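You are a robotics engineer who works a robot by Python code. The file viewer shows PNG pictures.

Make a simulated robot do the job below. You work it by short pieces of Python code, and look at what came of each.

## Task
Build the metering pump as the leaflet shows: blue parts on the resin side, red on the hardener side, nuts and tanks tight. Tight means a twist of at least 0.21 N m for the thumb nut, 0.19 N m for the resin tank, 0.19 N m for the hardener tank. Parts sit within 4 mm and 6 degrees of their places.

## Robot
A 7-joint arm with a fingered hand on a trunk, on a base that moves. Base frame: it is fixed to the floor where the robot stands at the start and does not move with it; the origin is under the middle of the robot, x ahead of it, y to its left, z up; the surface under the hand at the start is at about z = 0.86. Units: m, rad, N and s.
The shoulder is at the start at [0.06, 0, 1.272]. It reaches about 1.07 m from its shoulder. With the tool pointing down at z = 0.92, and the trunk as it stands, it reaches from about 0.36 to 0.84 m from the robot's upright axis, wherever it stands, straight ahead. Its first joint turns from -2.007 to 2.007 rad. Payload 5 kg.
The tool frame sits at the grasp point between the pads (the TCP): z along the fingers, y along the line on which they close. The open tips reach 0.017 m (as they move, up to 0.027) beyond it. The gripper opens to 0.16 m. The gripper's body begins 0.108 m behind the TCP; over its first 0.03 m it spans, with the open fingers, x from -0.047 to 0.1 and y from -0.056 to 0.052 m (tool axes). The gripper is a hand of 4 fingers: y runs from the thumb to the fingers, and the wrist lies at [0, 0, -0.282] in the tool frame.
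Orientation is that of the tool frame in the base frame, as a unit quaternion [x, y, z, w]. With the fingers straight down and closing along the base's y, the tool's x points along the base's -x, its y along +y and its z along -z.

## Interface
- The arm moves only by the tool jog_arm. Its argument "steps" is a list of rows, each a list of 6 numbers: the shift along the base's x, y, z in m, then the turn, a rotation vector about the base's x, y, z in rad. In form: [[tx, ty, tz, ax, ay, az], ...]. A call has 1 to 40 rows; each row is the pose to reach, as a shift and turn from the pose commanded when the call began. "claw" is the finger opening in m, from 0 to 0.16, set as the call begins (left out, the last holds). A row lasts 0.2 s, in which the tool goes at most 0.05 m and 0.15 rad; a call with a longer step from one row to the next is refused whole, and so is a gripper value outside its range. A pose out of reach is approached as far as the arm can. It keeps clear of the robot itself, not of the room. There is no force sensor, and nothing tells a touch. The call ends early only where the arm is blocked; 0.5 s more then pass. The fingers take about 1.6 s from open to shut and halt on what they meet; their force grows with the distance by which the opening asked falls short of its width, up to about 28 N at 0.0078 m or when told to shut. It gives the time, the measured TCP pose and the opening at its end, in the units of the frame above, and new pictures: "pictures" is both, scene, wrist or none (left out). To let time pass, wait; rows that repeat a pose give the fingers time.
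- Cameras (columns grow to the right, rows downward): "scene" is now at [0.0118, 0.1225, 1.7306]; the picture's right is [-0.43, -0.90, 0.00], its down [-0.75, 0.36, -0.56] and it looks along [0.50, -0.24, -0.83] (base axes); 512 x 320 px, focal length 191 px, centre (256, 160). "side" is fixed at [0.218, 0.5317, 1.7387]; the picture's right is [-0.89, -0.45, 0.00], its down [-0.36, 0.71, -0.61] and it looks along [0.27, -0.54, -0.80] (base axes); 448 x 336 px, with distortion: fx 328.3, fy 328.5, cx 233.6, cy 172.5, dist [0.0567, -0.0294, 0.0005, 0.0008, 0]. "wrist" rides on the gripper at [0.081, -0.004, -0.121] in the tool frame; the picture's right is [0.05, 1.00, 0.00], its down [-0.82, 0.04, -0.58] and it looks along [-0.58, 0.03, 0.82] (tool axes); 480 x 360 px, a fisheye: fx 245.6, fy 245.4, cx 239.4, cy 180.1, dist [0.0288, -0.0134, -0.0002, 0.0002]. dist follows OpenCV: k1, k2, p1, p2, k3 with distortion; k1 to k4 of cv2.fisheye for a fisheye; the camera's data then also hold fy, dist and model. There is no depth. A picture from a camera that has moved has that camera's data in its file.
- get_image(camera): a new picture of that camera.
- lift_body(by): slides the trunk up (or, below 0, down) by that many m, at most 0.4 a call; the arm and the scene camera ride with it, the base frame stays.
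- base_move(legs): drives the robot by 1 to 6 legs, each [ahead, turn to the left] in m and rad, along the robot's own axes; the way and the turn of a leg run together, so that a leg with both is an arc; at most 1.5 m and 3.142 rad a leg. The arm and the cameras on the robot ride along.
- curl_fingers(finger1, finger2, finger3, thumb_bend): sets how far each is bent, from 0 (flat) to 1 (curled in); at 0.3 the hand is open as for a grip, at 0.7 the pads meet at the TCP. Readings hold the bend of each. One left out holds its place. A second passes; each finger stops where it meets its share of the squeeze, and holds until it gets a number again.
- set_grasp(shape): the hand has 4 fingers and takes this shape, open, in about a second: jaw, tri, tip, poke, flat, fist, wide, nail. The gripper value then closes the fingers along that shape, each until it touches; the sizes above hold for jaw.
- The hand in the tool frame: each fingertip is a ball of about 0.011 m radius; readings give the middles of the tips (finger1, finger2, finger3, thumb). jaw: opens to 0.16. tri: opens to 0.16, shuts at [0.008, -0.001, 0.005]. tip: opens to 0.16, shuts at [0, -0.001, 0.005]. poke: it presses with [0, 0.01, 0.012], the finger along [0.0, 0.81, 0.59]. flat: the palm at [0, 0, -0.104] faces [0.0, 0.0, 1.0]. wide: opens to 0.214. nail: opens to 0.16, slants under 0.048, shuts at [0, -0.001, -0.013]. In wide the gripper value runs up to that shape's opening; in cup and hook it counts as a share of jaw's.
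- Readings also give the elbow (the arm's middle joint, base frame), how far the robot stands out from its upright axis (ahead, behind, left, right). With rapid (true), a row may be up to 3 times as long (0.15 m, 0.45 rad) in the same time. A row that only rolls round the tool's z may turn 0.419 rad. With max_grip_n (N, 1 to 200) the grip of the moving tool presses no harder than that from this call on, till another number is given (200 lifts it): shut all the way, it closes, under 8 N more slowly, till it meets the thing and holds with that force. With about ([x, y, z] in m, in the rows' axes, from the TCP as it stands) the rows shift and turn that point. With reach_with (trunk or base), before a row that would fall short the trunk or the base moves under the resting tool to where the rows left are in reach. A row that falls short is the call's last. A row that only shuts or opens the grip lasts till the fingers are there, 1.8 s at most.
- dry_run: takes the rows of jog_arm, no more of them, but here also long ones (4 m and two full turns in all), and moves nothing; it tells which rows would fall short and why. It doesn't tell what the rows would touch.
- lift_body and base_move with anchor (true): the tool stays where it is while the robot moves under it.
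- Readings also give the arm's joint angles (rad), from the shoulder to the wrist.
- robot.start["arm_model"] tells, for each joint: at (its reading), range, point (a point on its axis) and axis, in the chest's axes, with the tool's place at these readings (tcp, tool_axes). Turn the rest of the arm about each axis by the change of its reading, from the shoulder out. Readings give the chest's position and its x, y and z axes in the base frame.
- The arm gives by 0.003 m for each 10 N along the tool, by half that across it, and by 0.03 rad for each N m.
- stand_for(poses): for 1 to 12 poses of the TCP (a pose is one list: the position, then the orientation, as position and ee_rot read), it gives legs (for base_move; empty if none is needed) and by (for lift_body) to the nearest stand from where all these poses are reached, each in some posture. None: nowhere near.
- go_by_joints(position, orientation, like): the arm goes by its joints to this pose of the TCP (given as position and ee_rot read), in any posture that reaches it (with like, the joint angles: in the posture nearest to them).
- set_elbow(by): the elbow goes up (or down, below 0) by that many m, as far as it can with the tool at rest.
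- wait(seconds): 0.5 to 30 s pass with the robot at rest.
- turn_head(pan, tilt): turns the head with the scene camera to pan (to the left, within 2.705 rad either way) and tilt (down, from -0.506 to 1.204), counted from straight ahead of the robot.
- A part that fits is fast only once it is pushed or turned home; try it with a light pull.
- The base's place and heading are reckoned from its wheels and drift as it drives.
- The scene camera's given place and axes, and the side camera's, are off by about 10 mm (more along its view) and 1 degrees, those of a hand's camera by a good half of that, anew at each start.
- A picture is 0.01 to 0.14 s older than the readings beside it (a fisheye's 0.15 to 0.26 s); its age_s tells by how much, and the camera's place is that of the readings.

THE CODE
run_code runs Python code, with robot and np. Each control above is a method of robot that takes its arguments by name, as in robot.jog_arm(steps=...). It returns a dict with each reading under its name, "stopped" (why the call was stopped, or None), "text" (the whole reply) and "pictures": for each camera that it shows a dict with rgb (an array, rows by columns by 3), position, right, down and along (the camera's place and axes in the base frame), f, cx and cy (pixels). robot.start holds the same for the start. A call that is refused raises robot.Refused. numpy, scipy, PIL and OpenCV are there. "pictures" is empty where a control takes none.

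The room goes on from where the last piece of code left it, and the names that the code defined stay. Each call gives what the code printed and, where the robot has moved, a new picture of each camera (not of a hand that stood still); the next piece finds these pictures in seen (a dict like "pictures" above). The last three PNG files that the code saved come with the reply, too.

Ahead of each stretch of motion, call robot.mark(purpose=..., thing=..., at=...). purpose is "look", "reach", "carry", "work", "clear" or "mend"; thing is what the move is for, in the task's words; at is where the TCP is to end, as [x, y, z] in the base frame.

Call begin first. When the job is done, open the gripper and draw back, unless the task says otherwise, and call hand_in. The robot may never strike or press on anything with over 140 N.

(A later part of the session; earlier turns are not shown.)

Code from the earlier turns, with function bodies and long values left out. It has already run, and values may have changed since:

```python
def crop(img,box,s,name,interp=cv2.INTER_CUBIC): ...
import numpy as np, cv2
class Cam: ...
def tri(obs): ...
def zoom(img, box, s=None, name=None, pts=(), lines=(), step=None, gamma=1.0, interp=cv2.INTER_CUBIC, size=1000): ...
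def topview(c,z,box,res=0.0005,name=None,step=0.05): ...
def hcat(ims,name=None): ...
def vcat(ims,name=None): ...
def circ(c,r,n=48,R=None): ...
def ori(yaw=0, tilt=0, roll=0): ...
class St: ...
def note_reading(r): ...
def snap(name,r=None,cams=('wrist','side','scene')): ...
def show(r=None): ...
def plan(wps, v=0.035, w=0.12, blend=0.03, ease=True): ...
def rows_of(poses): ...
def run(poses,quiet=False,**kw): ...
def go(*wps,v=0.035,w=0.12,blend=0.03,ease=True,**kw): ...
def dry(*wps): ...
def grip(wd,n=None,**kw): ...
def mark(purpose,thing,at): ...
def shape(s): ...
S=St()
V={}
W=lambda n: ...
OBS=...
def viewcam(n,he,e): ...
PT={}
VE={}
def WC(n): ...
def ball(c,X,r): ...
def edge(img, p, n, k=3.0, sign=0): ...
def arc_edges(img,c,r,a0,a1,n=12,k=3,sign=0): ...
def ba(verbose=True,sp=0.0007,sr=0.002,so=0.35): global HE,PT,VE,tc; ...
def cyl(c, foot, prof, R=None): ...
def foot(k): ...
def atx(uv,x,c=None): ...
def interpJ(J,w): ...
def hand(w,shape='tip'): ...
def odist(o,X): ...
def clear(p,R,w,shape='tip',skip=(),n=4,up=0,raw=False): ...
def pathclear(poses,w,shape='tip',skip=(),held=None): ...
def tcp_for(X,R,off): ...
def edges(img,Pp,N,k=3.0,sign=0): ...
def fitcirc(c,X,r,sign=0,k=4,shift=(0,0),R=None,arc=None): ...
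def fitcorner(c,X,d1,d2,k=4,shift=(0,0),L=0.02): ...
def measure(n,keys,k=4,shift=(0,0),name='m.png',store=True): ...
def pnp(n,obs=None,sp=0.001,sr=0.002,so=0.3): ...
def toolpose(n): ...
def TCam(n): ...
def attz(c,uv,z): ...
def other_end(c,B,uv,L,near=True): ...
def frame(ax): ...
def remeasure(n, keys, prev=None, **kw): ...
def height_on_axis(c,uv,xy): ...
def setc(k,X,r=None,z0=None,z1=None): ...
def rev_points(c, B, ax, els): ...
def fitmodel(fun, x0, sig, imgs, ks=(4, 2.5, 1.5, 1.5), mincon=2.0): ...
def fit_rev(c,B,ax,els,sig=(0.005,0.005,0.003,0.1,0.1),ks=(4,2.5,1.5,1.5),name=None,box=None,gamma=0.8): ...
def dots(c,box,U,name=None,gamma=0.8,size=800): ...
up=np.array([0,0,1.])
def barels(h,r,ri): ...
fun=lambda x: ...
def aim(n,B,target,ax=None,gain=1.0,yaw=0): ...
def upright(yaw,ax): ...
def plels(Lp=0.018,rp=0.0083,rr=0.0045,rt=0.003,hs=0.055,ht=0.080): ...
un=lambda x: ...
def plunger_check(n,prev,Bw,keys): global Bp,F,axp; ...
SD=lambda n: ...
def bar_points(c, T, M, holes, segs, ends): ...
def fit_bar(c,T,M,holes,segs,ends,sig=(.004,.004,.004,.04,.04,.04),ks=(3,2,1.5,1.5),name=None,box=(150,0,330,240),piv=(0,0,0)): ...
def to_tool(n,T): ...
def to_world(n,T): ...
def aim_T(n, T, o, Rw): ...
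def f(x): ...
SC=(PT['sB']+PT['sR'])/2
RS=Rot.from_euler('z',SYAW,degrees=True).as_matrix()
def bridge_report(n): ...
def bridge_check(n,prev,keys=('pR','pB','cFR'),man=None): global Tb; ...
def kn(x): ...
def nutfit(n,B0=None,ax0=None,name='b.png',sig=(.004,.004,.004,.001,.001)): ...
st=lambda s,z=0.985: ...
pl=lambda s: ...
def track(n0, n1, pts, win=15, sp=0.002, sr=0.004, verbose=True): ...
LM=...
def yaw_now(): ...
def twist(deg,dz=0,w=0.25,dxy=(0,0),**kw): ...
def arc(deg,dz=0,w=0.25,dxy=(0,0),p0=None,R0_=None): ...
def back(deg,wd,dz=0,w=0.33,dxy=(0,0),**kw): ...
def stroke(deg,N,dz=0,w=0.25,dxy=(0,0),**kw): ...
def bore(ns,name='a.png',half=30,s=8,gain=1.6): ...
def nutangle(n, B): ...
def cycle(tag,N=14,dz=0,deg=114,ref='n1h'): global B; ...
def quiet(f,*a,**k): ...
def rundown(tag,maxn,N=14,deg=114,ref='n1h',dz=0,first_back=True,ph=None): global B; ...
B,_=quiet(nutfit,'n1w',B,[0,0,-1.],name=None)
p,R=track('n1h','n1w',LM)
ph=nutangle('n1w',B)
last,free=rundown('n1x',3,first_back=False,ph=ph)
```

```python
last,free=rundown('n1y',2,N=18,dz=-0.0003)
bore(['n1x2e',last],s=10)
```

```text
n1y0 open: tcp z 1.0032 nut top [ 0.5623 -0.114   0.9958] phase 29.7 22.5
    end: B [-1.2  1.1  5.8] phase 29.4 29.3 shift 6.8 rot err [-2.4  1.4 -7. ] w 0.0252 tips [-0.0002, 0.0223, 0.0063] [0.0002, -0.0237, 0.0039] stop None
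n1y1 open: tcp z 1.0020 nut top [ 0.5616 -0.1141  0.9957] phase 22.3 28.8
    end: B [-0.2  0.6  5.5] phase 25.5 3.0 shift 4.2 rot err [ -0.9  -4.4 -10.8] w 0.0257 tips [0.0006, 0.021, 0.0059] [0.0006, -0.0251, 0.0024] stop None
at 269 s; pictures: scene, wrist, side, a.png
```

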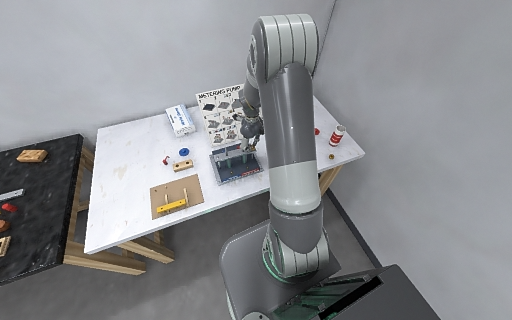

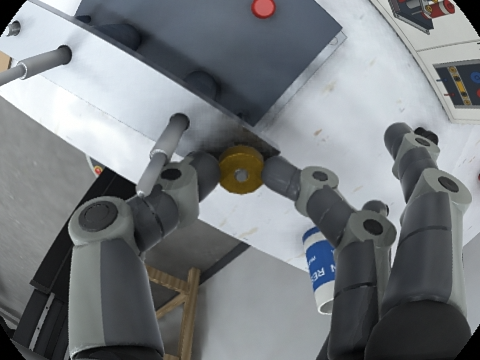

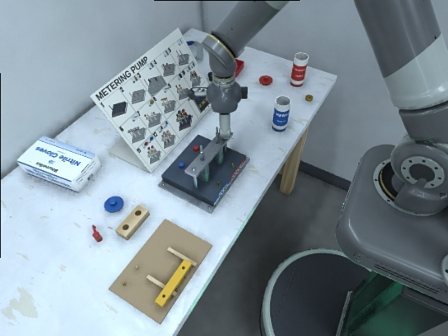

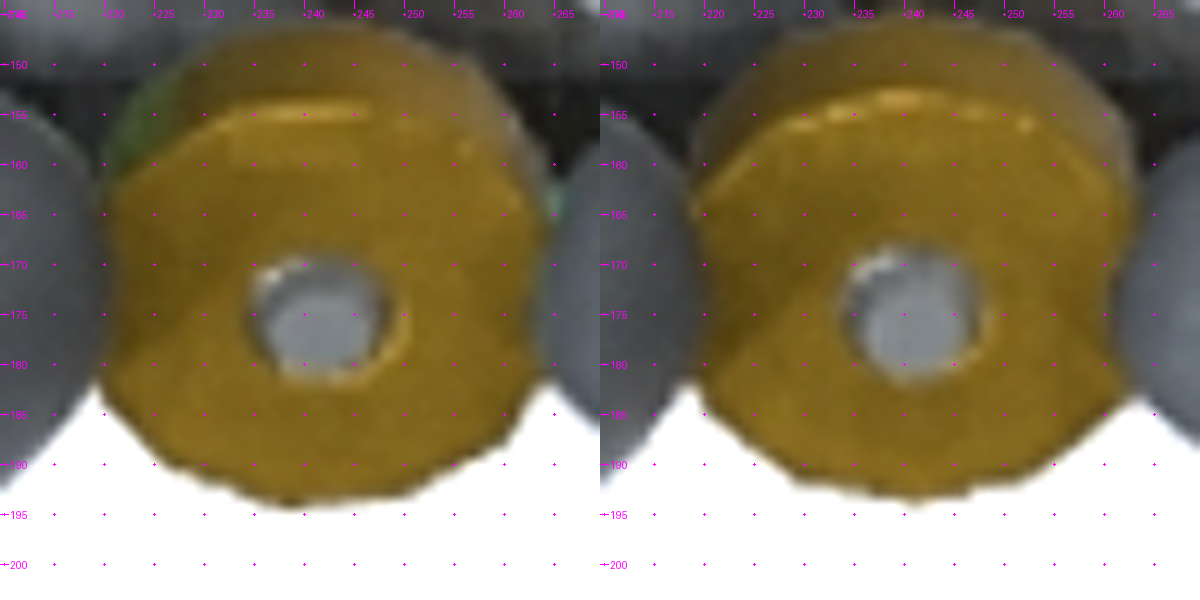

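```python
last,free=rundown('n1z',1,N=18,deg=105,dz=0)
bore(['n1y1e','n1z0',last],s=8)
```

```text
n1z0 open: tcp z 1.0027 nut top [ 0.5615 -0.1141  0.9956] phase 10.1 1.7
    end: B [-1.3  1.5  6.2] phase 9.2 19.6 shift 17.9 rot err [ 3.9  1.  -7. ] w 0.0242 tips [0.0006, 0.0227, 0.0066] [0.0001, -0.024, 0.004] stop None
at 275 s; pictures: scene, wrist, side, a.png
```

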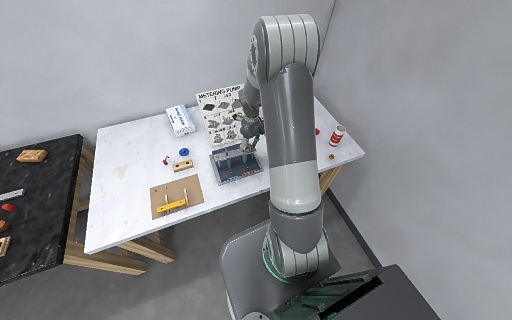

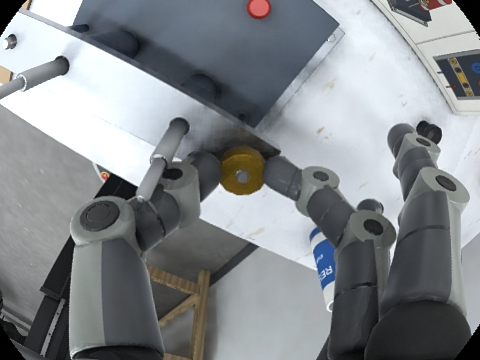

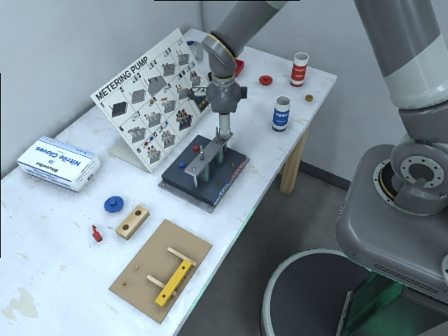

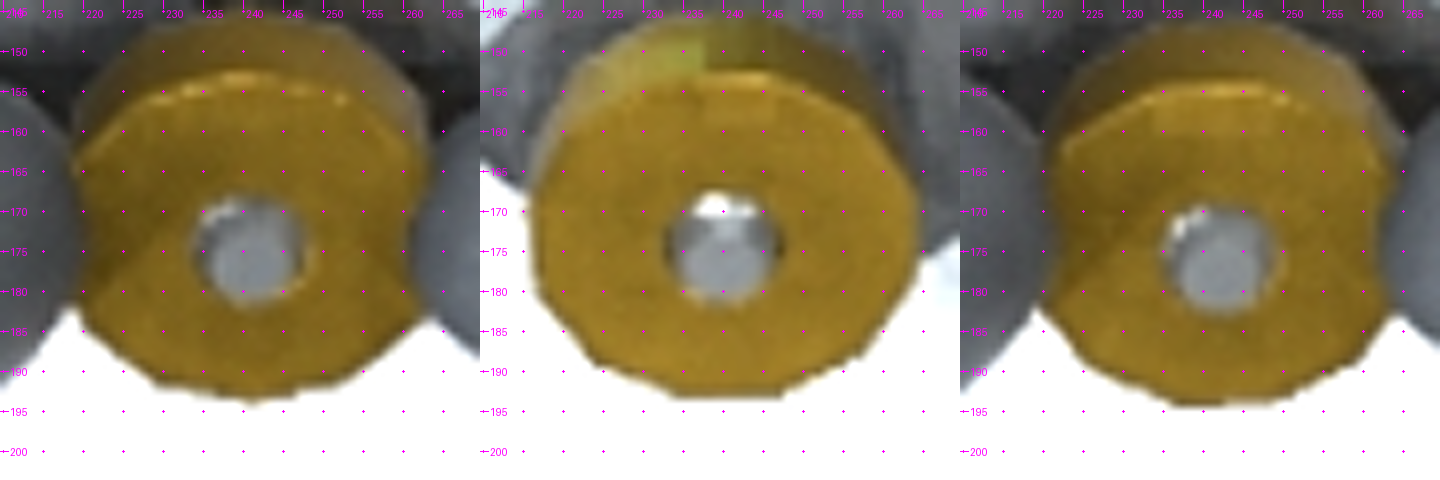

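```python
def rundown(tag,maxn,N=14,deg=110,ref='n1h',dz=0,first_back=True,ph=None):
    global B
    for i in range(maxn):
        n='%s%d'%(tag,i)
        if i or first_back:
            back(deg,0.042,dz,w=0.36,quiet=True); snap(n); B,_=quiet(nutfit,n,B,[0,0,-1.],name=None)
            p,R=track(ref,n,LM,verbose=False); ph=nutangle(n,B); print(n,'open: tcp z %.4f nut top'%p[2],p+R.apply(B),'phase',ph[0],ph[1])
        stroke(-deg,N,0,w=0.3,quiet=True); snap(n+'e'); B2,_=quiet(nutfit,n+'e',B,[0,0,-1.],name=None); pe=nutangle(n+'e',B2)
        e=(S.R*S.cR.inv()).as_rotvec()*1000; lag=(pe[1]-ph[1]+deg+5)%30-5
        print('    end: B',np.round(B2*1000,1),'phase',pe[0],pe[1],'lag %.1f'%lag,'rot err',np.round(e,1),'w',S.r['width'],'tips',S.r['fingertips'][1],S.r['fingertips'][3],'stop',S.r['stopped'])
        if not -3<lag<9 or e[2]>2 or S.r['stopped']: return n+'e',False
    return n+'e',True
last,free=rundown('n1A',2,N=18,deg=110)
bore(['n1z0e',last],s=10)
```

```text
n1A0 open: tcp z 1.0029 nut top [ 0.5615 -0.1131  0.9962] phase 28.3 18.4
    end: B [0.4 1.7 6.5] phase 1.8 27.1 lag -1.3 rot err [ 3.9  1.  -0.7] w 0.0223 tips [0.0003, 0.0217, 0.0071] [0.0001, -0.0235, 0.0031] stop None
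n1A1 open: tcp z 1.0037 nut top [ 0.5619 -0.113   0.9969] phase 20.6 26.1
    end: B [0.1 1.1 6.3] phase 20.7 8.1 lag 2.0 rot err [ 0.  0. -5.] w 0.0248 tips [-0.0002, 0.0217, 0.0054] [-0.0003, -0.0245, 0.0031] stop None
at 287 s; pictures: scene, wrist, side, a.png
```

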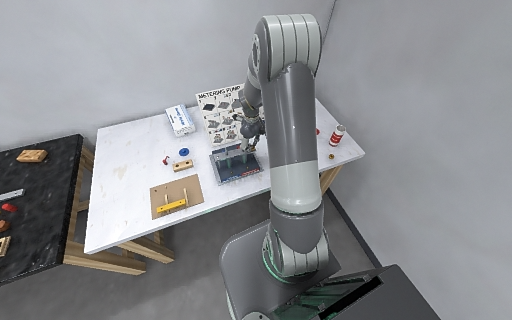

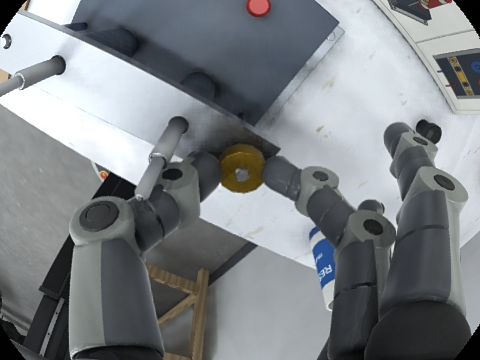

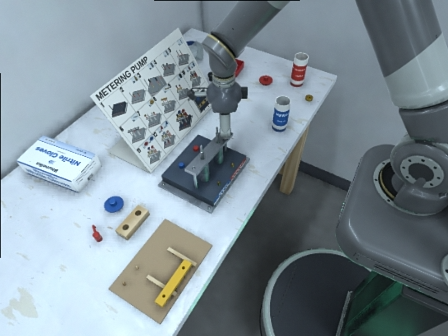

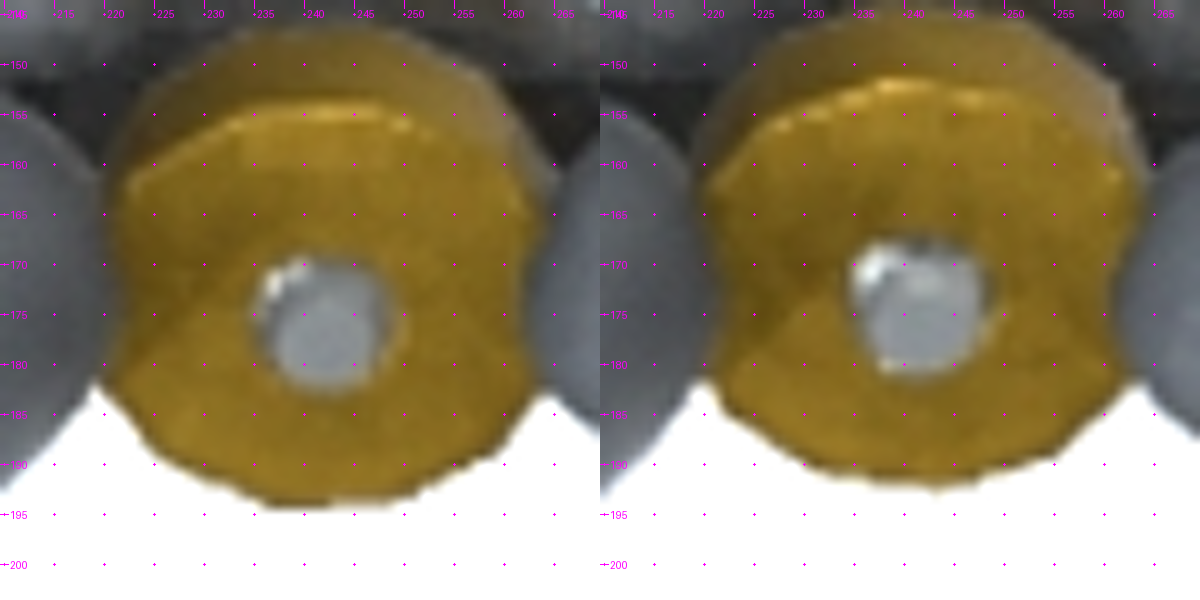

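```python
last,free=rundown('n1B',2,N=18,deg=110)
bore(['n1A1e',last],s=10)
```

```text
n1B0 open: tcp z 1.0040 nut top [ 0.5628 -0.1142  0.9958] phase 12.0 7.0
    end: B [-3.8  2.1  8.6] phase 23.3 5.6 lag 18.6 rot err [ -1.4 -10.7  -5. ] w 0.0219 tips [0.0002, 0.022, 0.0058] [-0.0003, -0.0222, 0.0042] stop None
at 293 s; pictures: scene, wrist, side, a.png
```

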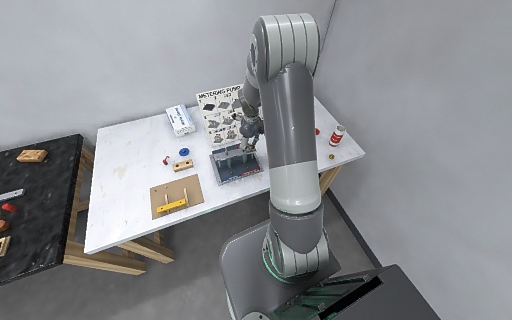

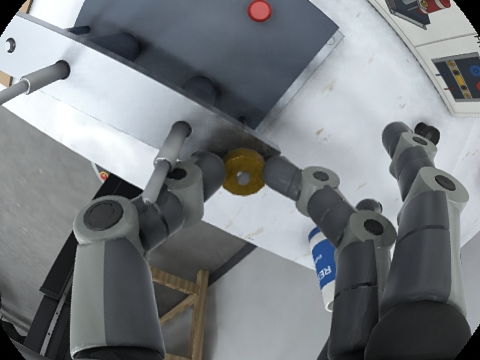

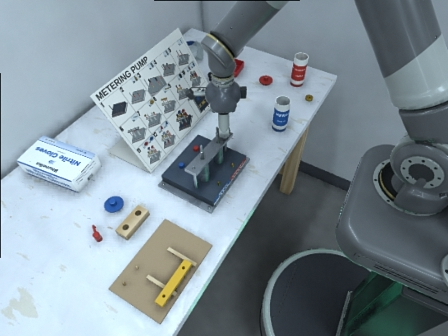

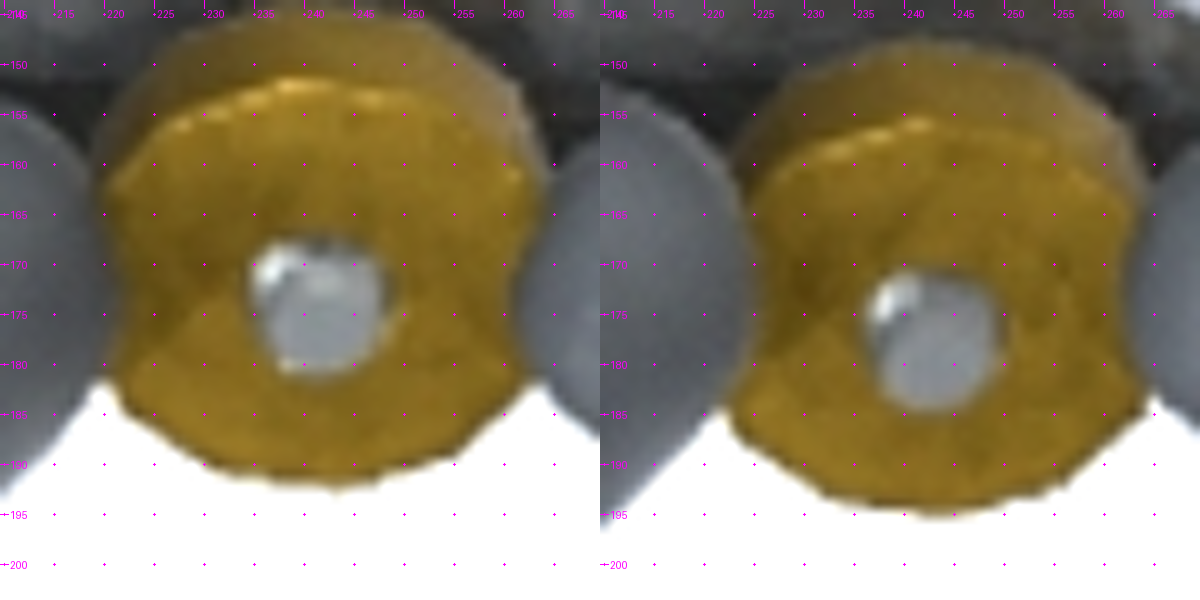

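```python
print(yaw_now(),S.cp)
y0=yaw_now()%360-360
poses=[(S.cp.copy(),S.cR)]+arc(-72-y0,0,0.3)
poses=[(p+np.array([0,0,-0.0024])*min(1,max(0,(i-2)/(len(poses)-3))),R) for i,(p,R) in enumerate(poses)]
run(poses,claw=0.042)
snap('n1C'); 
NUT2=[('far',0,0.0147),('near',-0.010,0.0147)]
def nutfit2(n,B0,name=None,prot=0.004):
    t=TCam(n); B,ax,_=fit_rev(t,B0,V[n]['R'].inv().apply(up),NUT2+[('far',prot,0.0033)],sig=(.004,.004,.004,.001,.001),name=name); return B
p,R=track('n1h','n1C',LM); B=nutfit2('n1C',[-0.001,0,0.005],'b.png'); print(p+R.apply(B),nutangle('n1C',B))
zoom(W('n1C'),(150,110,330,230),5,'a.png',pts=[(241,173)],gamma=0.8)
```

```text
-150.99999999999997 [ 0.5622 -0.1127  1.0041]
t=295.7 stop None p [ 0.5609 -0.1117  1.001 ] err mm [-1.3  1.  -0.7] rot err mrad [-2.4 -3.2  4. ] w 0.0425 bend [0.02, 0.59, 0.03, 0.59]
   tips [[0.0289, 0.1233, -0.0129], [0.0001, 0.0322, 0.0071], [-0.0301, 0.1225, -0.0121], [0.0006, -0.0345, 0.0045]] J [0.508, 0.609, 0.351, 1.918, -0.524, 0.773, -0.48] chest [-0.0003, 0.0011, 1.2729]
track n1C 2 pts, res 0.05 true tcp [ 0.5606 -0.1137  1.0012] true-cmd [-1.6 -1.  -0.5] rot [  5.9  -1.6 -12.1]
fit B [-0.0012  0.0012  0.0063] ax [-0.0031  0.0024 -1.    ] sd [0.4 0.1 0.5 1.  1. ] res 0.23
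[ 0.5621 -0.1145  0.9949] (np.float64(9.6), np.float64(7.7), 0.13)
at 296 s; pictures: scene, wrist, side, b.png, a.png
```

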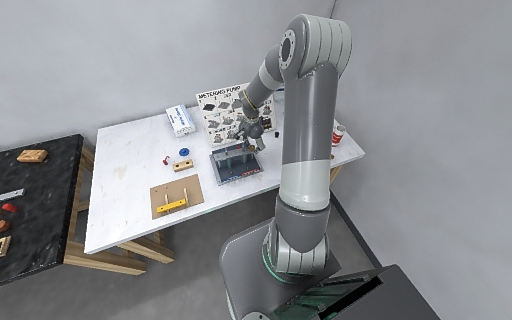

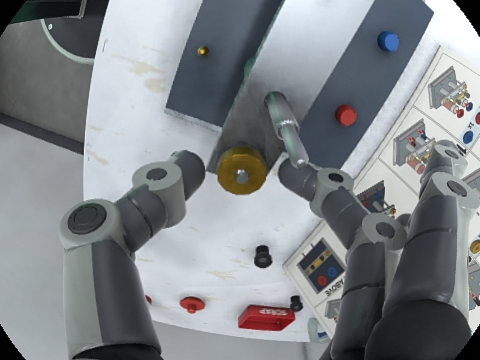

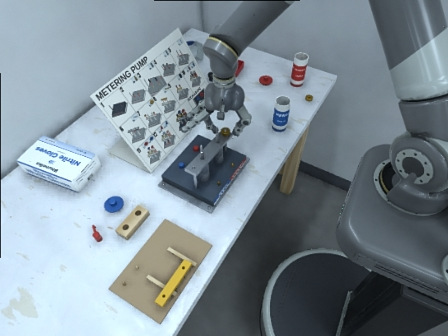

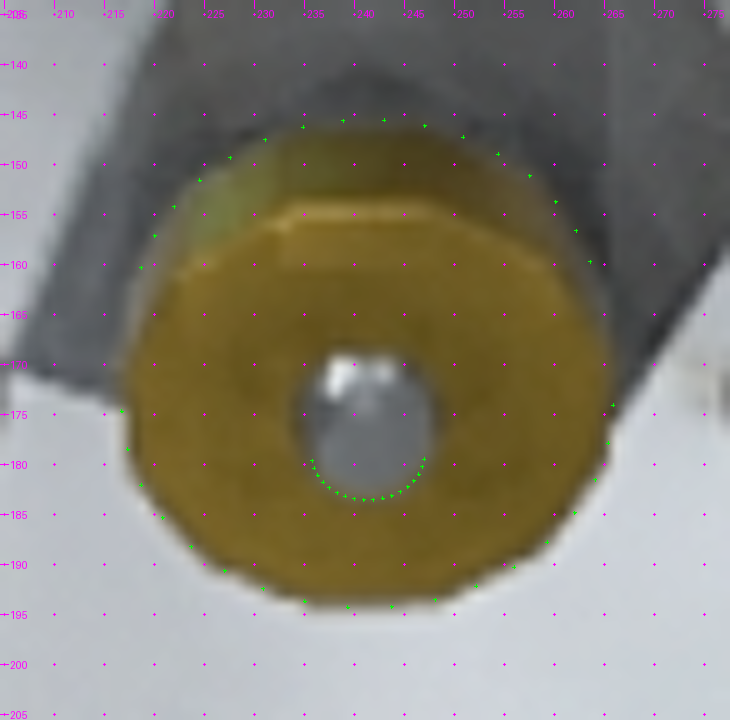

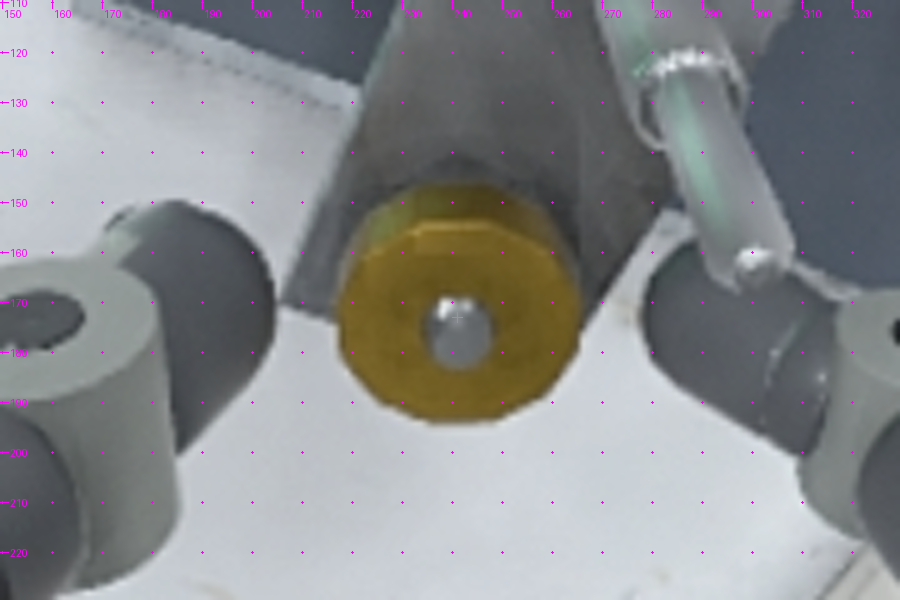

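```python
VE['n1C']=np.zeros(6)
measure('n1C',['pR','pB','cFR','cBB','nR'],k=4); pnp('n1C')
c=WC('n1C'); p,R=toolpose('n1C')
print('stud top on axis',height_on_axis(c,(241.3,178.6),PT['sR']))
print('nut top',p+R.apply(B))
T0=(np.array([SC[0],SC[1],0.985]),np.array(RS))
T1=fit_bar(c,T0,(0.0197,0.105),[],[(-1,-0.095,-0.03),(1,-0.09,-0.075),(1,-0.05,0.0)],[],sig=(.002,.0001,.003,.0001,.0001,.01),name='a.png',box=(190,0,350,200),piv=(0,-0.07,0))
print(T1[0])
```

```text
pR [347.8 117.2] d [ 0.8 -1.7] r 0.0079 res 0.09 con 20
pB [391.6  41.8] d [-1.1 -1.7] r 0.0078 res 0.12 con 25
cFR [164.6 106.9] d [0.3 1.9] r 0.0000 res 0.10 con 50
cBB [434.   12.5] d [-1.4 -2.9] r 0.0000 res 0.08 con 99
nR [201.8  51.2] d [-1.1  2. ] r 0.0015 res 0.07 con 51
pnp n1C e [ -0.5   0.5   0.1   0.7  -0.7 -16.5] sd [0.3 0.3 0.4 1.8 1.9 1.3] res {'pR': [-0.6, 0.7], 'pB': [0.1, -0.1], 'cFR': [-0.0, -0.1], 'cBB': [0.1, 0.1], 'nR': [0.2, -0.5]}
  true tcp [ 0.5604 -0.113   1.0014] true-cmd mm [-1.8 -0.3 -0.3] rot mrad [ 1.5 -4.3 -9.8]
stud top on axis (array([ 0.5615, -0.1129,  1.0001]), array([-0.1608, -0.0609]))
nut top [ 0.5619 -0.1138  0.9952]
bar moved [ -1.2   0.    1.4   0.   -0.  -32.7] sd [0.2 0.1 0.6 0.1 0.1 2.9] res 0.20
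[ 0.5681 -0.0254  0.9864]
at 296 s; pictures: m.png, a.png
```

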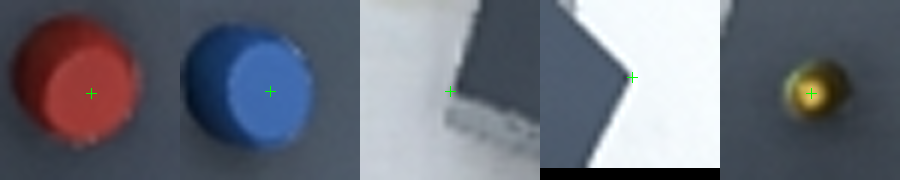

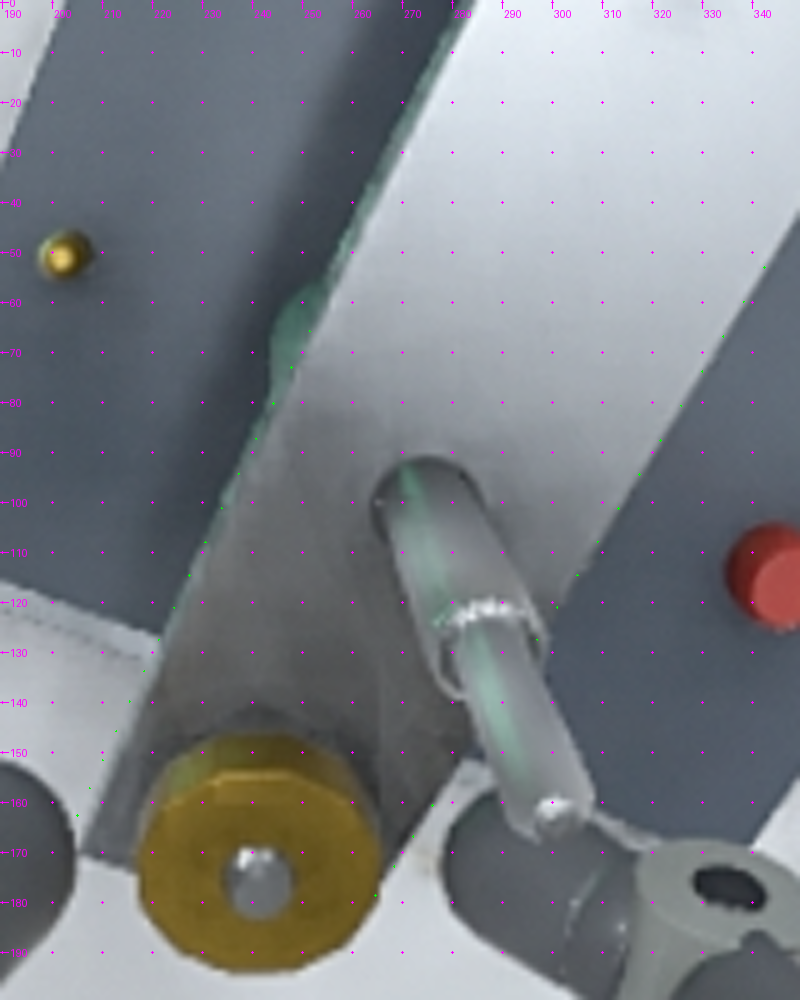

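```python
def look_nut(n,keys=('pR','pB','cFR','cBB','nR'),B0=None):
    snap(n); VE[n]=np.zeros(6); quiet(measure,n,list(keys),k=5,name=None); quiet(pnp,n,sr=0.01); quiet(measure,n,list(keys),k=2.5,name=None); quiet(pnp,n,sr=0.01)
    p,R=toolpose(n); Bn=quiet(nutfit2,n,B if B0 is None else B0); ph=nutangle(n,Bn); e=(S.R*S.cR.inv()).as_rotvec()*1000; et=(R*S.cR.inv()).as_rotvec()*1000
    print(n,'yaw %.1f'%(yaw_now()%360-360),'tcp',p,'B',np.round(Bn*1000,1),'phase tool %.1f world %.1f'%ph[:2],'err read %.1f true %.1f'%(e[2],et[2]),'w',S.r['width'],S.r['fingertips'][1],S.r['fingertips'][3],'J7',S.r['joint angles'][6])
    return Bn
look_nut('n1C2')
run([(S.cp+[0.001,0,-0.001],S.cR)],quiet=True)
grip(0.0,28,quiet=True); look_nut('n1D')
twist(-10,w=0.05,quiet=True); look_nut('n1E')
bore(['n1C','n1D','n1E'],half=40,s=6)
```

```text
n1C2 yaw -72.0 tcp [ 0.5602 -0.113   1.0013] B [-1.2  1.2  6.3] phase tool 9.5 world 7.7 err read 4.0 true -13.0 w 0.0425 [0.0001, 0.0322, 0.0071] [0.0006, -0.0345, 0.0045] J7 -0.48
n1D yaw -72.0 tcp [ 0.5616 -0.114   0.9997] B [-0.1  0.5  4.7] phase tool 10.6 world 7.2 err read -7.6 true -4.1 w 0.0274 [-0.0005, 0.0257, 0.0064] [0.0004, -0.0251, 0.0031] J7 -0.466
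n1E yaw -82.0 tcp [ 0.5608 -0.1134  0.9994] B [-0.6  0.6  4.6] phase tool 29.6 world 9.1 err read -2.4 true 12.6 w 0.0261 [-0.0004, 0.0229, 0.0071] [0.0004, -0.0251, 0.0031] J7 -0.321
at 303 s; pictures: scene, wrist, side, a.png
```

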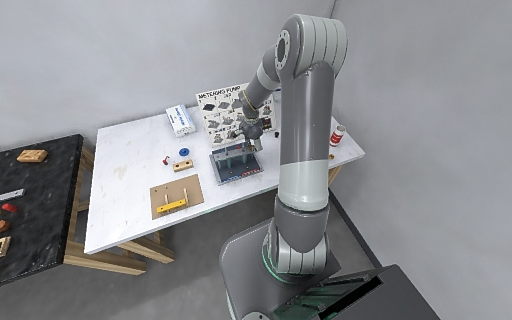

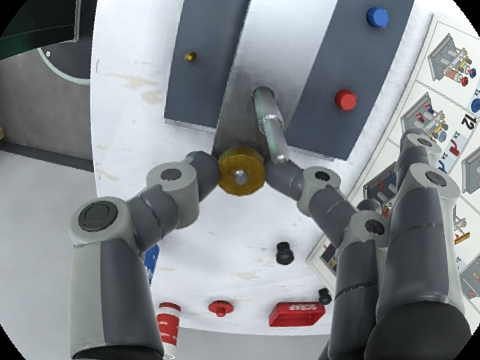

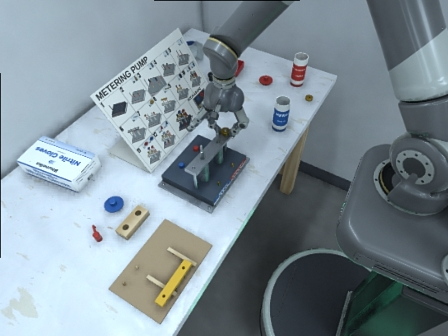

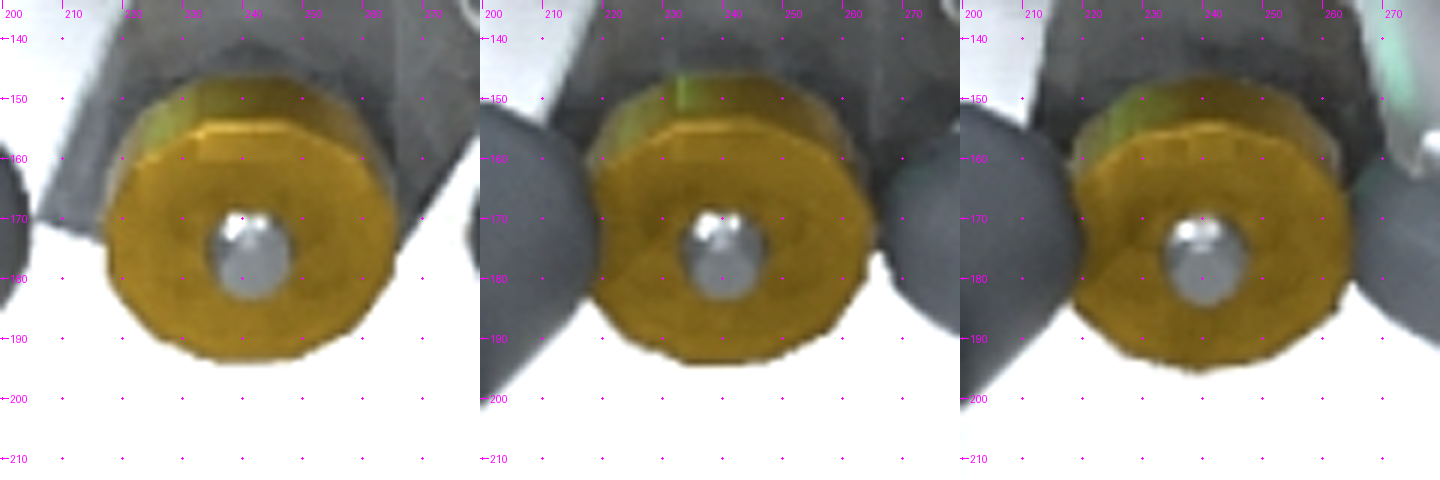

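```python
ends=[n for n in V if n.startswith('n1') and (n.endswith('e') and len(n)>3 or n in('n1n','n1p'))]
for n in ends:
    VE[n]=np.zeros(6); OBS[n]={}
    quiet(measure,n,['pR','cBR'],k=7,name=None); quiet(pnp,n,sr=0.02,sp=0.001)
    c=WC(n)
    # add the stud and the plunger foot
    quiet(measure,n,['pR','cBR'],k=2.5,name=None)
    Bn=quiet(nutfit2,n,[-0.001,0.001,0.005]) 
    o=dict(OBS[n]); X=np.array([PT[k] for k in o]); U=np.array(list(o.values()))
    # yaw from the directions nut -> port and nut -> corner
    t=TCam(n); Rm=V[n]['cR']; out=[]
    for k in o:
        d=Rm.apply(t.ray(o[k])); cp=V[n]['cp']+Rm.apply(t.pos); P=cp+d*((PT[k][2]-cp[2])/d[2]); nutw=V[n]['cp']+Rm.apply(Bn)
        a=np.arctan2(*(PT[k]-PT['sR'])[1::-1])-np.arctan2(*(P-nutw)[1::-1]); out.append(round(a*1000))
    e=(V[n]['R']*V[n]['cR'].inv()).as_rotvec()*1000
    print(n,'true yaw err',out,'read %.1f'%e[2],'J7',V[n]['r']['joint angles'][6],'J1',V[n]['r']['joint angles'][0])
for n in [n for n in V if n.startswith('n1') and n in VE and n not in ends]:
    p,R=toolpose(n); print(n,np.round((R*V[n]['cR'].inv()).as_rotvec()[2]*1000),np.round((V[n]['R']*V[n]['cR'].inv()).as_rotvec()[2]*1000),end=' | ')
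```

```text
n1n true yaw err [4, 7] read -6.0 J7 0.63 J1 0.201
n1p true yaw err [-4, 0] read -5.0 J7 0.646 J1 0.209
n1re true yaw err [-14, -8] read -7.0 J7 0.663 J1 0.215
n1se true yaw err [50, 45] read -5.0 J7 0.646 J1 0.202
n1t0e true yaw err [-10, -5] read -8.9 J7 0.651 J1 0.216
n1u0e true yaw err [0, 5] read -3.1 J7 0.654 J1 0.222
n1u1e true yaw err [-13, -7] read -10.8 J7 0.663 J1 0.227
n1u2e true yaw err [6, 12] read -7.0 J7 0.668 J1 0.229
n1v0e true yaw err [-8, -2] read -7.0 J7 0.651 J1 0.215
n1v1e true yaw err [-14, -8] read -8.9 J7 0.663 J1 0.23
n1v2e true yaw err [8, 16] read -8.9 J7 0.667 J1 0.23
n1v3e true yaw err [19, 24] read -10.8 J7 0.663 J1 0.232
n1x0e true yaw err [21, 28] read -8.9 J7 0.661 J1 0.237
n1x1e true yaw err [25, 30] read -7.0 J7 0.658 J1 0.22
n1x2e true yaw err [26, 31] read -7.0 J7 0.663 J1 0.222
n1y0e true yaw err [11, 20] read -7.0 J7 0.663 J1 0.23
n1y1e true yaw err [38, 43] read -10.8 J7 0.665 J1 0.229
n1z0e true yaw err [-6, 1] read -7.0 J7 0.661 J1 0.239
n1A0e true yaw err [30, 35] read -0.7 J7 0.649 J1 0.236
n1A1e true yaw err [-6, 3] read -5.0 J7 0.684 J1 0.253
n1B0e true yaw err [-5, 1] read -5.0 J7 0.67 J1 0.236
n1g 4.0 -1.0 | n1c 2.0 -0.0 | n1h -4.0 -3.0 | n1i -5.0 -3.0 | n1j -4.0 -3.0 | n1k -5.0 -3.0 | n1m -4.0 -3.0 | n1o -35.0 3.0 | n1o2 -35.0 3.0 | n1q -0.0 7.0 | n1r -8.0 3.0 | n1s 3.0 5.0 | n1u0 -31.0 7.0 | n1u1 -33.0 5.0 | n1u2 -19.0 3.0 | n1v0 -0.0 5.0 | n1v1 0.0 3.0 | n1v2 1.0 5.0 | n1v3 -1.0 1.0 | n1w -2.0 0.0 | n1x1 -43.0 5.0 | n1x2 1.0 7.0 | n1y0 -14.0 3.0 | n1y1 -35.0 3.0 | n1z0 -38.0 4.0 | n1A0 -40.0 7.0 | n1A1 -41.0 7.0 | n1B0 1.0 7.0 | n1C -10.0 4.0 | n1C2 -13.0 4.0 | n1D -4.0 -8.0 | n1E 13.0 -2.0 |
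at 303 s; pictures: none, as the robot has not moved
```

```python
def settle(t=0.5):
    r=robot.wait(seconds=t); note_reading(r); return r
print({k:V['n1E']['pics']['wrist'].get(k) for k in('age_s',)})
settle(); look_nut('n1F'); print(V['n1F']['pics']['wrist'].get('age_s'))
bore(['n1E','n1F'],half=45,s=7)
```

```text
{'age_s': 0.181}
n1F yaw -82.0 tcp [ 0.5606 -0.113   0.9993] B [-0.8  0.5  4.3] phase tool 28.8 world 8.9 err read -8.0 true -3.9 w 0.026 [-0.0001, 0.0227, 0.0068] [0.0004, -0.0251, 0.0031] J7 -0.314
0.189
at 304 s; pictures: scene, wrist, side, a.png
```

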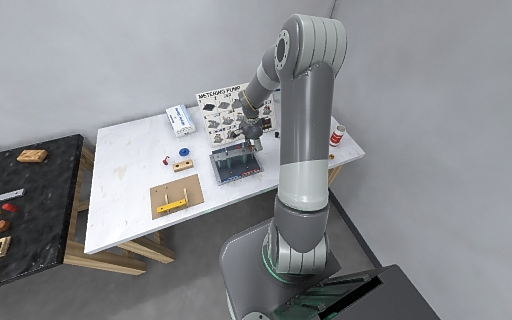

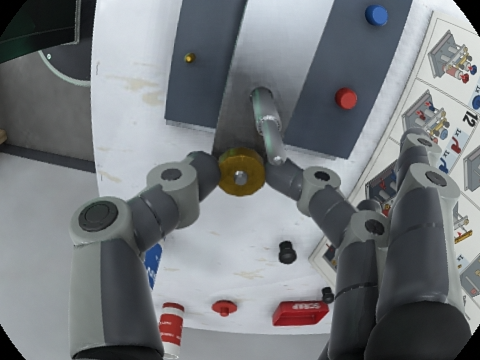

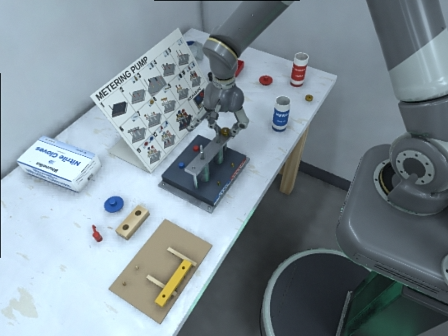

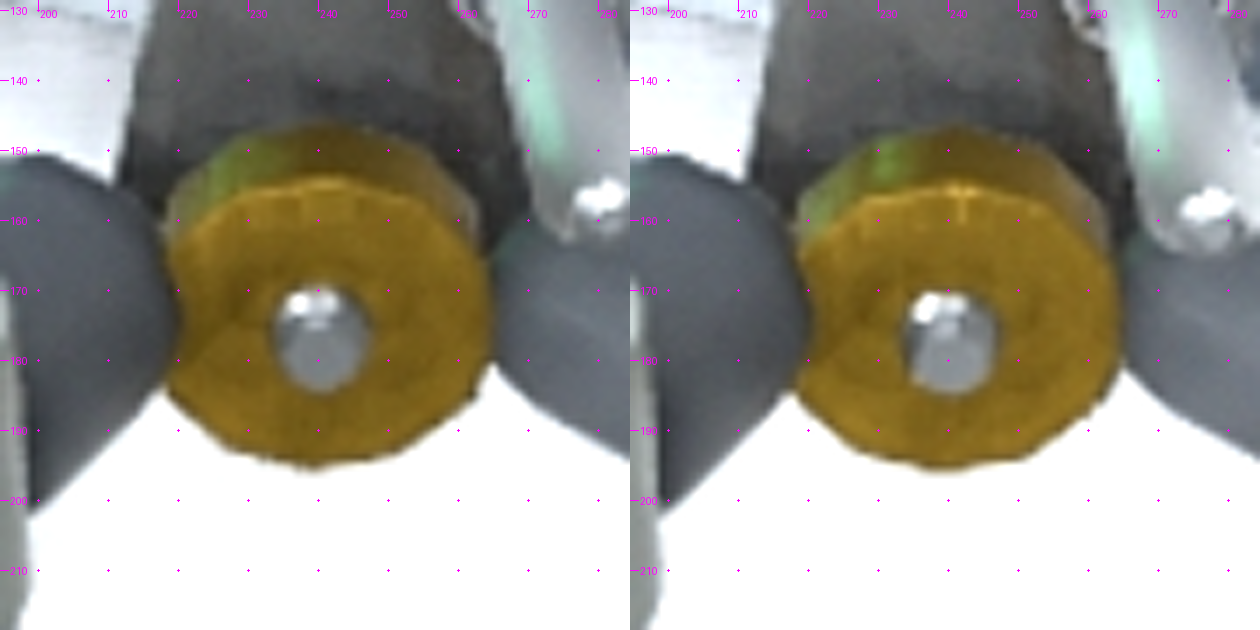

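```python
print(S.r['bend'])
twist(-22,0.0015,w=0.07,quiet=True); look_nut('n1G'); settle(); look_nut('n1H'); print(S.r['bend'],S.p-S.cp)
bore(['n1F','n1G','n1H'],half=40,s=6)
```

```text
[0.16, 0.64, 0.27, 0.63]
n1G yaw -104.0 tcp [ 0.5618 -0.1122  0.9988] B [-1.9  1.   5.5] phase tool 16.2 world 0.1 err read 9.0 true 5.8 w 0.0244 [-0.0003, 0.0212, 0.0056] [-0.0002, -0.0243, 0.0027] J7 -0.017
n1H yaw -104.0 tcp [ 0.5618 -0.1123  0.9989] B [-1.9  1.   5.6] phase tool 16.6 world 29.8 err read 9.0 true 6.1 w 0.0244 [-0.0003, 0.0212, 0.0056] [-0.0002, -0.0243, 0.0027] J7 -0.017
[0.19, 0.65, 0.28, 0.63] [-0.0006  0.0009 -0.0032]
at 306 s; pictures: scene, wrist, side, a.png
```

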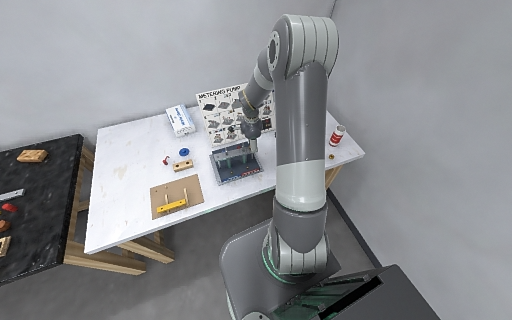

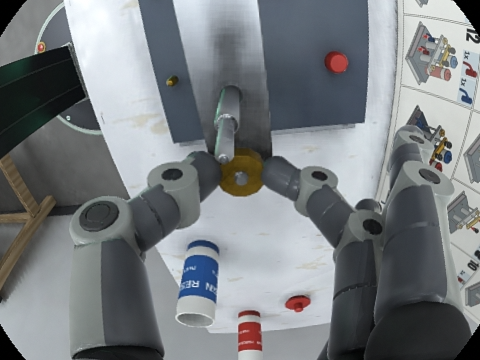

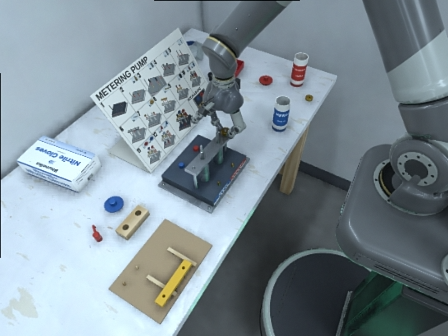

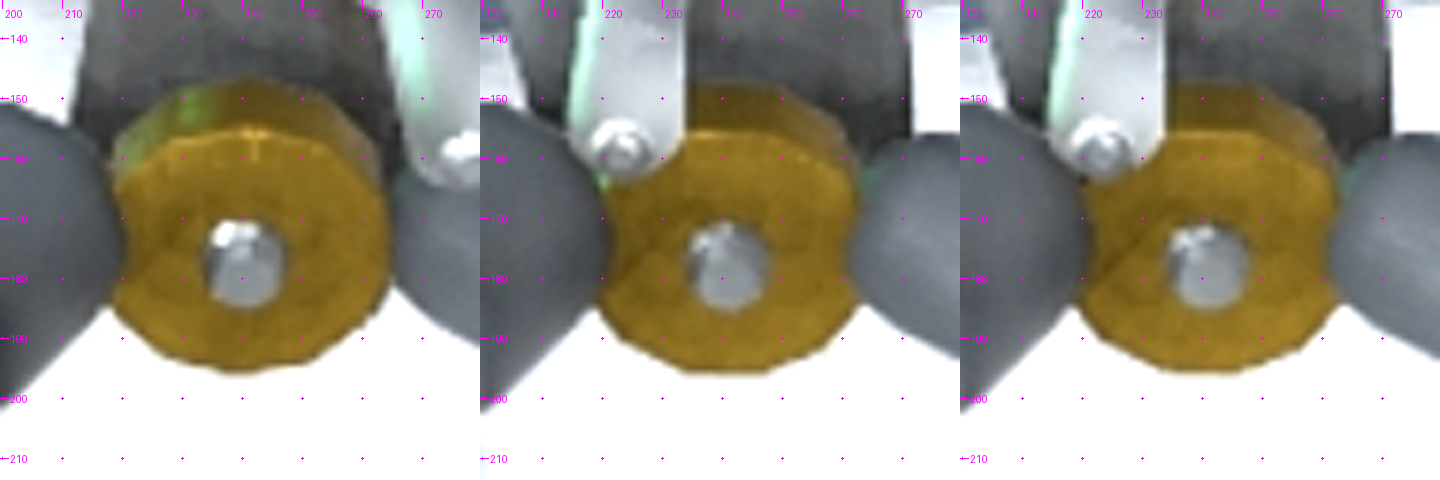

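```python
twist(-8,-0.0012,w=0.05,quiet=True); settle(); look_nut('n1I',keys=('pR','cFR','cBR','nR')); print(S.r['bend'],S.p-S.cp,(S.R*S.cR.inv()).as_rotvec())
look_nut('n1H2',keys=('pR','cFR','cBR','nR'))
bore(['n1H','n1I'],half=40,s=8)
```

```text
n1I yaw -112.0 tcp [ 0.5618 -0.1125  0.9997] B [-1.7  1.   5.5] phase tool 16.8 world 21.8 err read 9.7 true 10.3 w 0.0244 [-0.0003, 0.0212, 0.0056] [-0.0002, -0.0243, 0.0027] J7 0.098
[0.19, 0.65, 0.28, 0.63] [ 0.0001  0.0008 -0.0013] [-0.0011 -0.0056  0.0097]
n1H2 yaw -112.0 tcp [ 0.5617 -0.1126  0.9998] B [-1.8  0.9  5.6] phase tool 16.9 world 21.7 err read 9.7 true 10.3 w 0.0244 [-0.0003, 0.0212, 0.0056] [-0.0002, -0.0243, 0.0027] J7 0.098
at 308 s; pictures: scene, wrist, side, a.png
```

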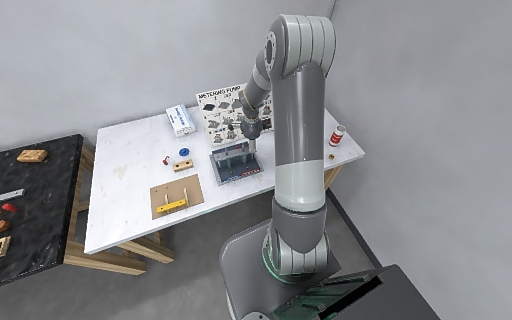

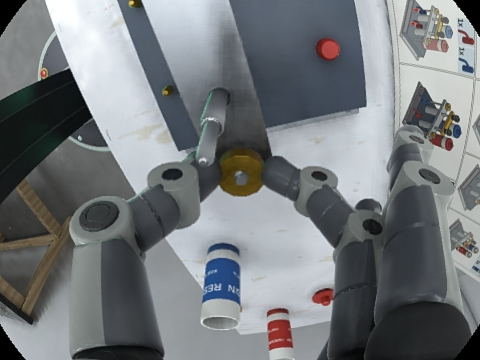

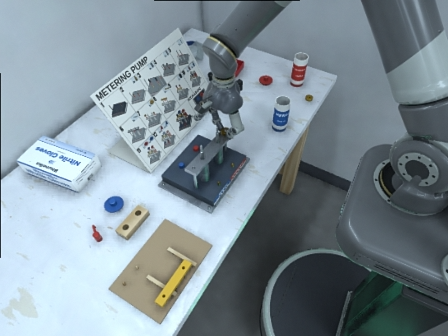

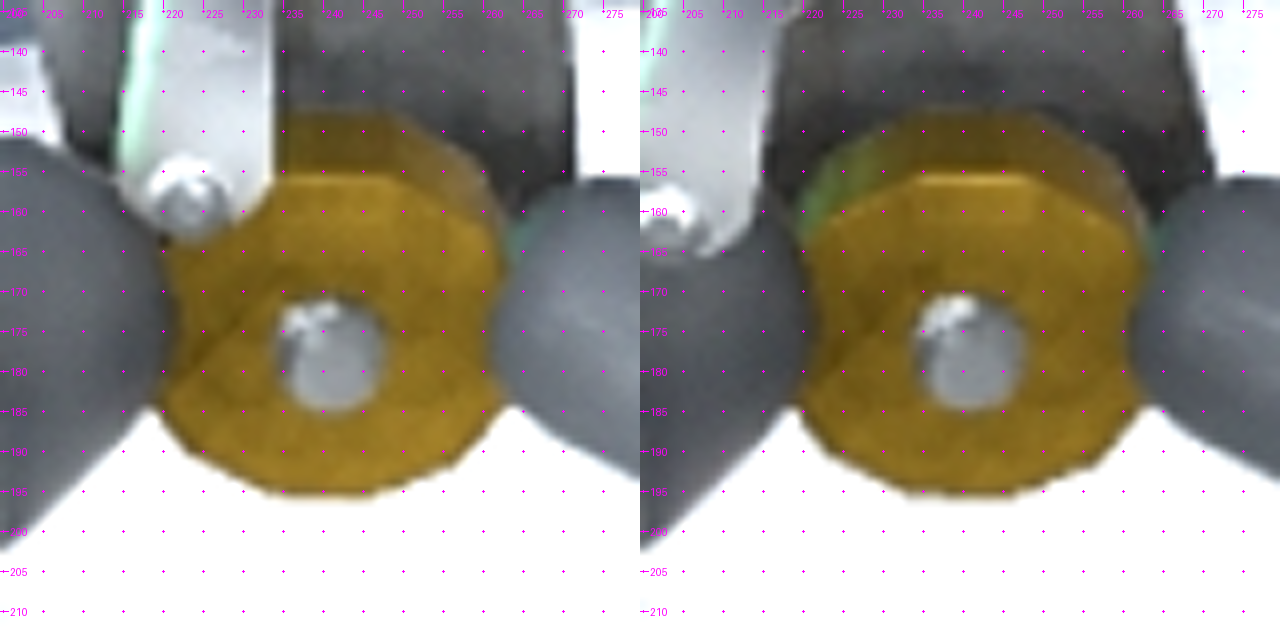

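```python
K2=('pR','cBR','nR','cFR')
twist(-12,0.0004,w=0.06,quiet=True); settle(); look_nut('n1J',keys=('pR','cBR','nR')); print(S.r['bend'],S.p-S.cp,(S.R*S.cR.inv()).as_rotvec())
bore(['n1I','n1J'],half=40,s=8)
```

```text
n1J yaw -124.0 tcp [ 0.5615 -0.1138  0.9996] B [-0.3  1.2  5.2] phase tool 10.2 world 16.6 err read 12.5 true 13.6 w 0.0243 [-0.0003, 0.0212, 0.0056] [-0.0002, -0.0243, 0.0027] J7 0.265
[0.19, 0.65, 0.28, 0.64] [-0.0012  0.     -0.0009] [-0.0018 -0.0009  0.0125]
at 309 s; pictures: scene, wrist, side, a.png
```

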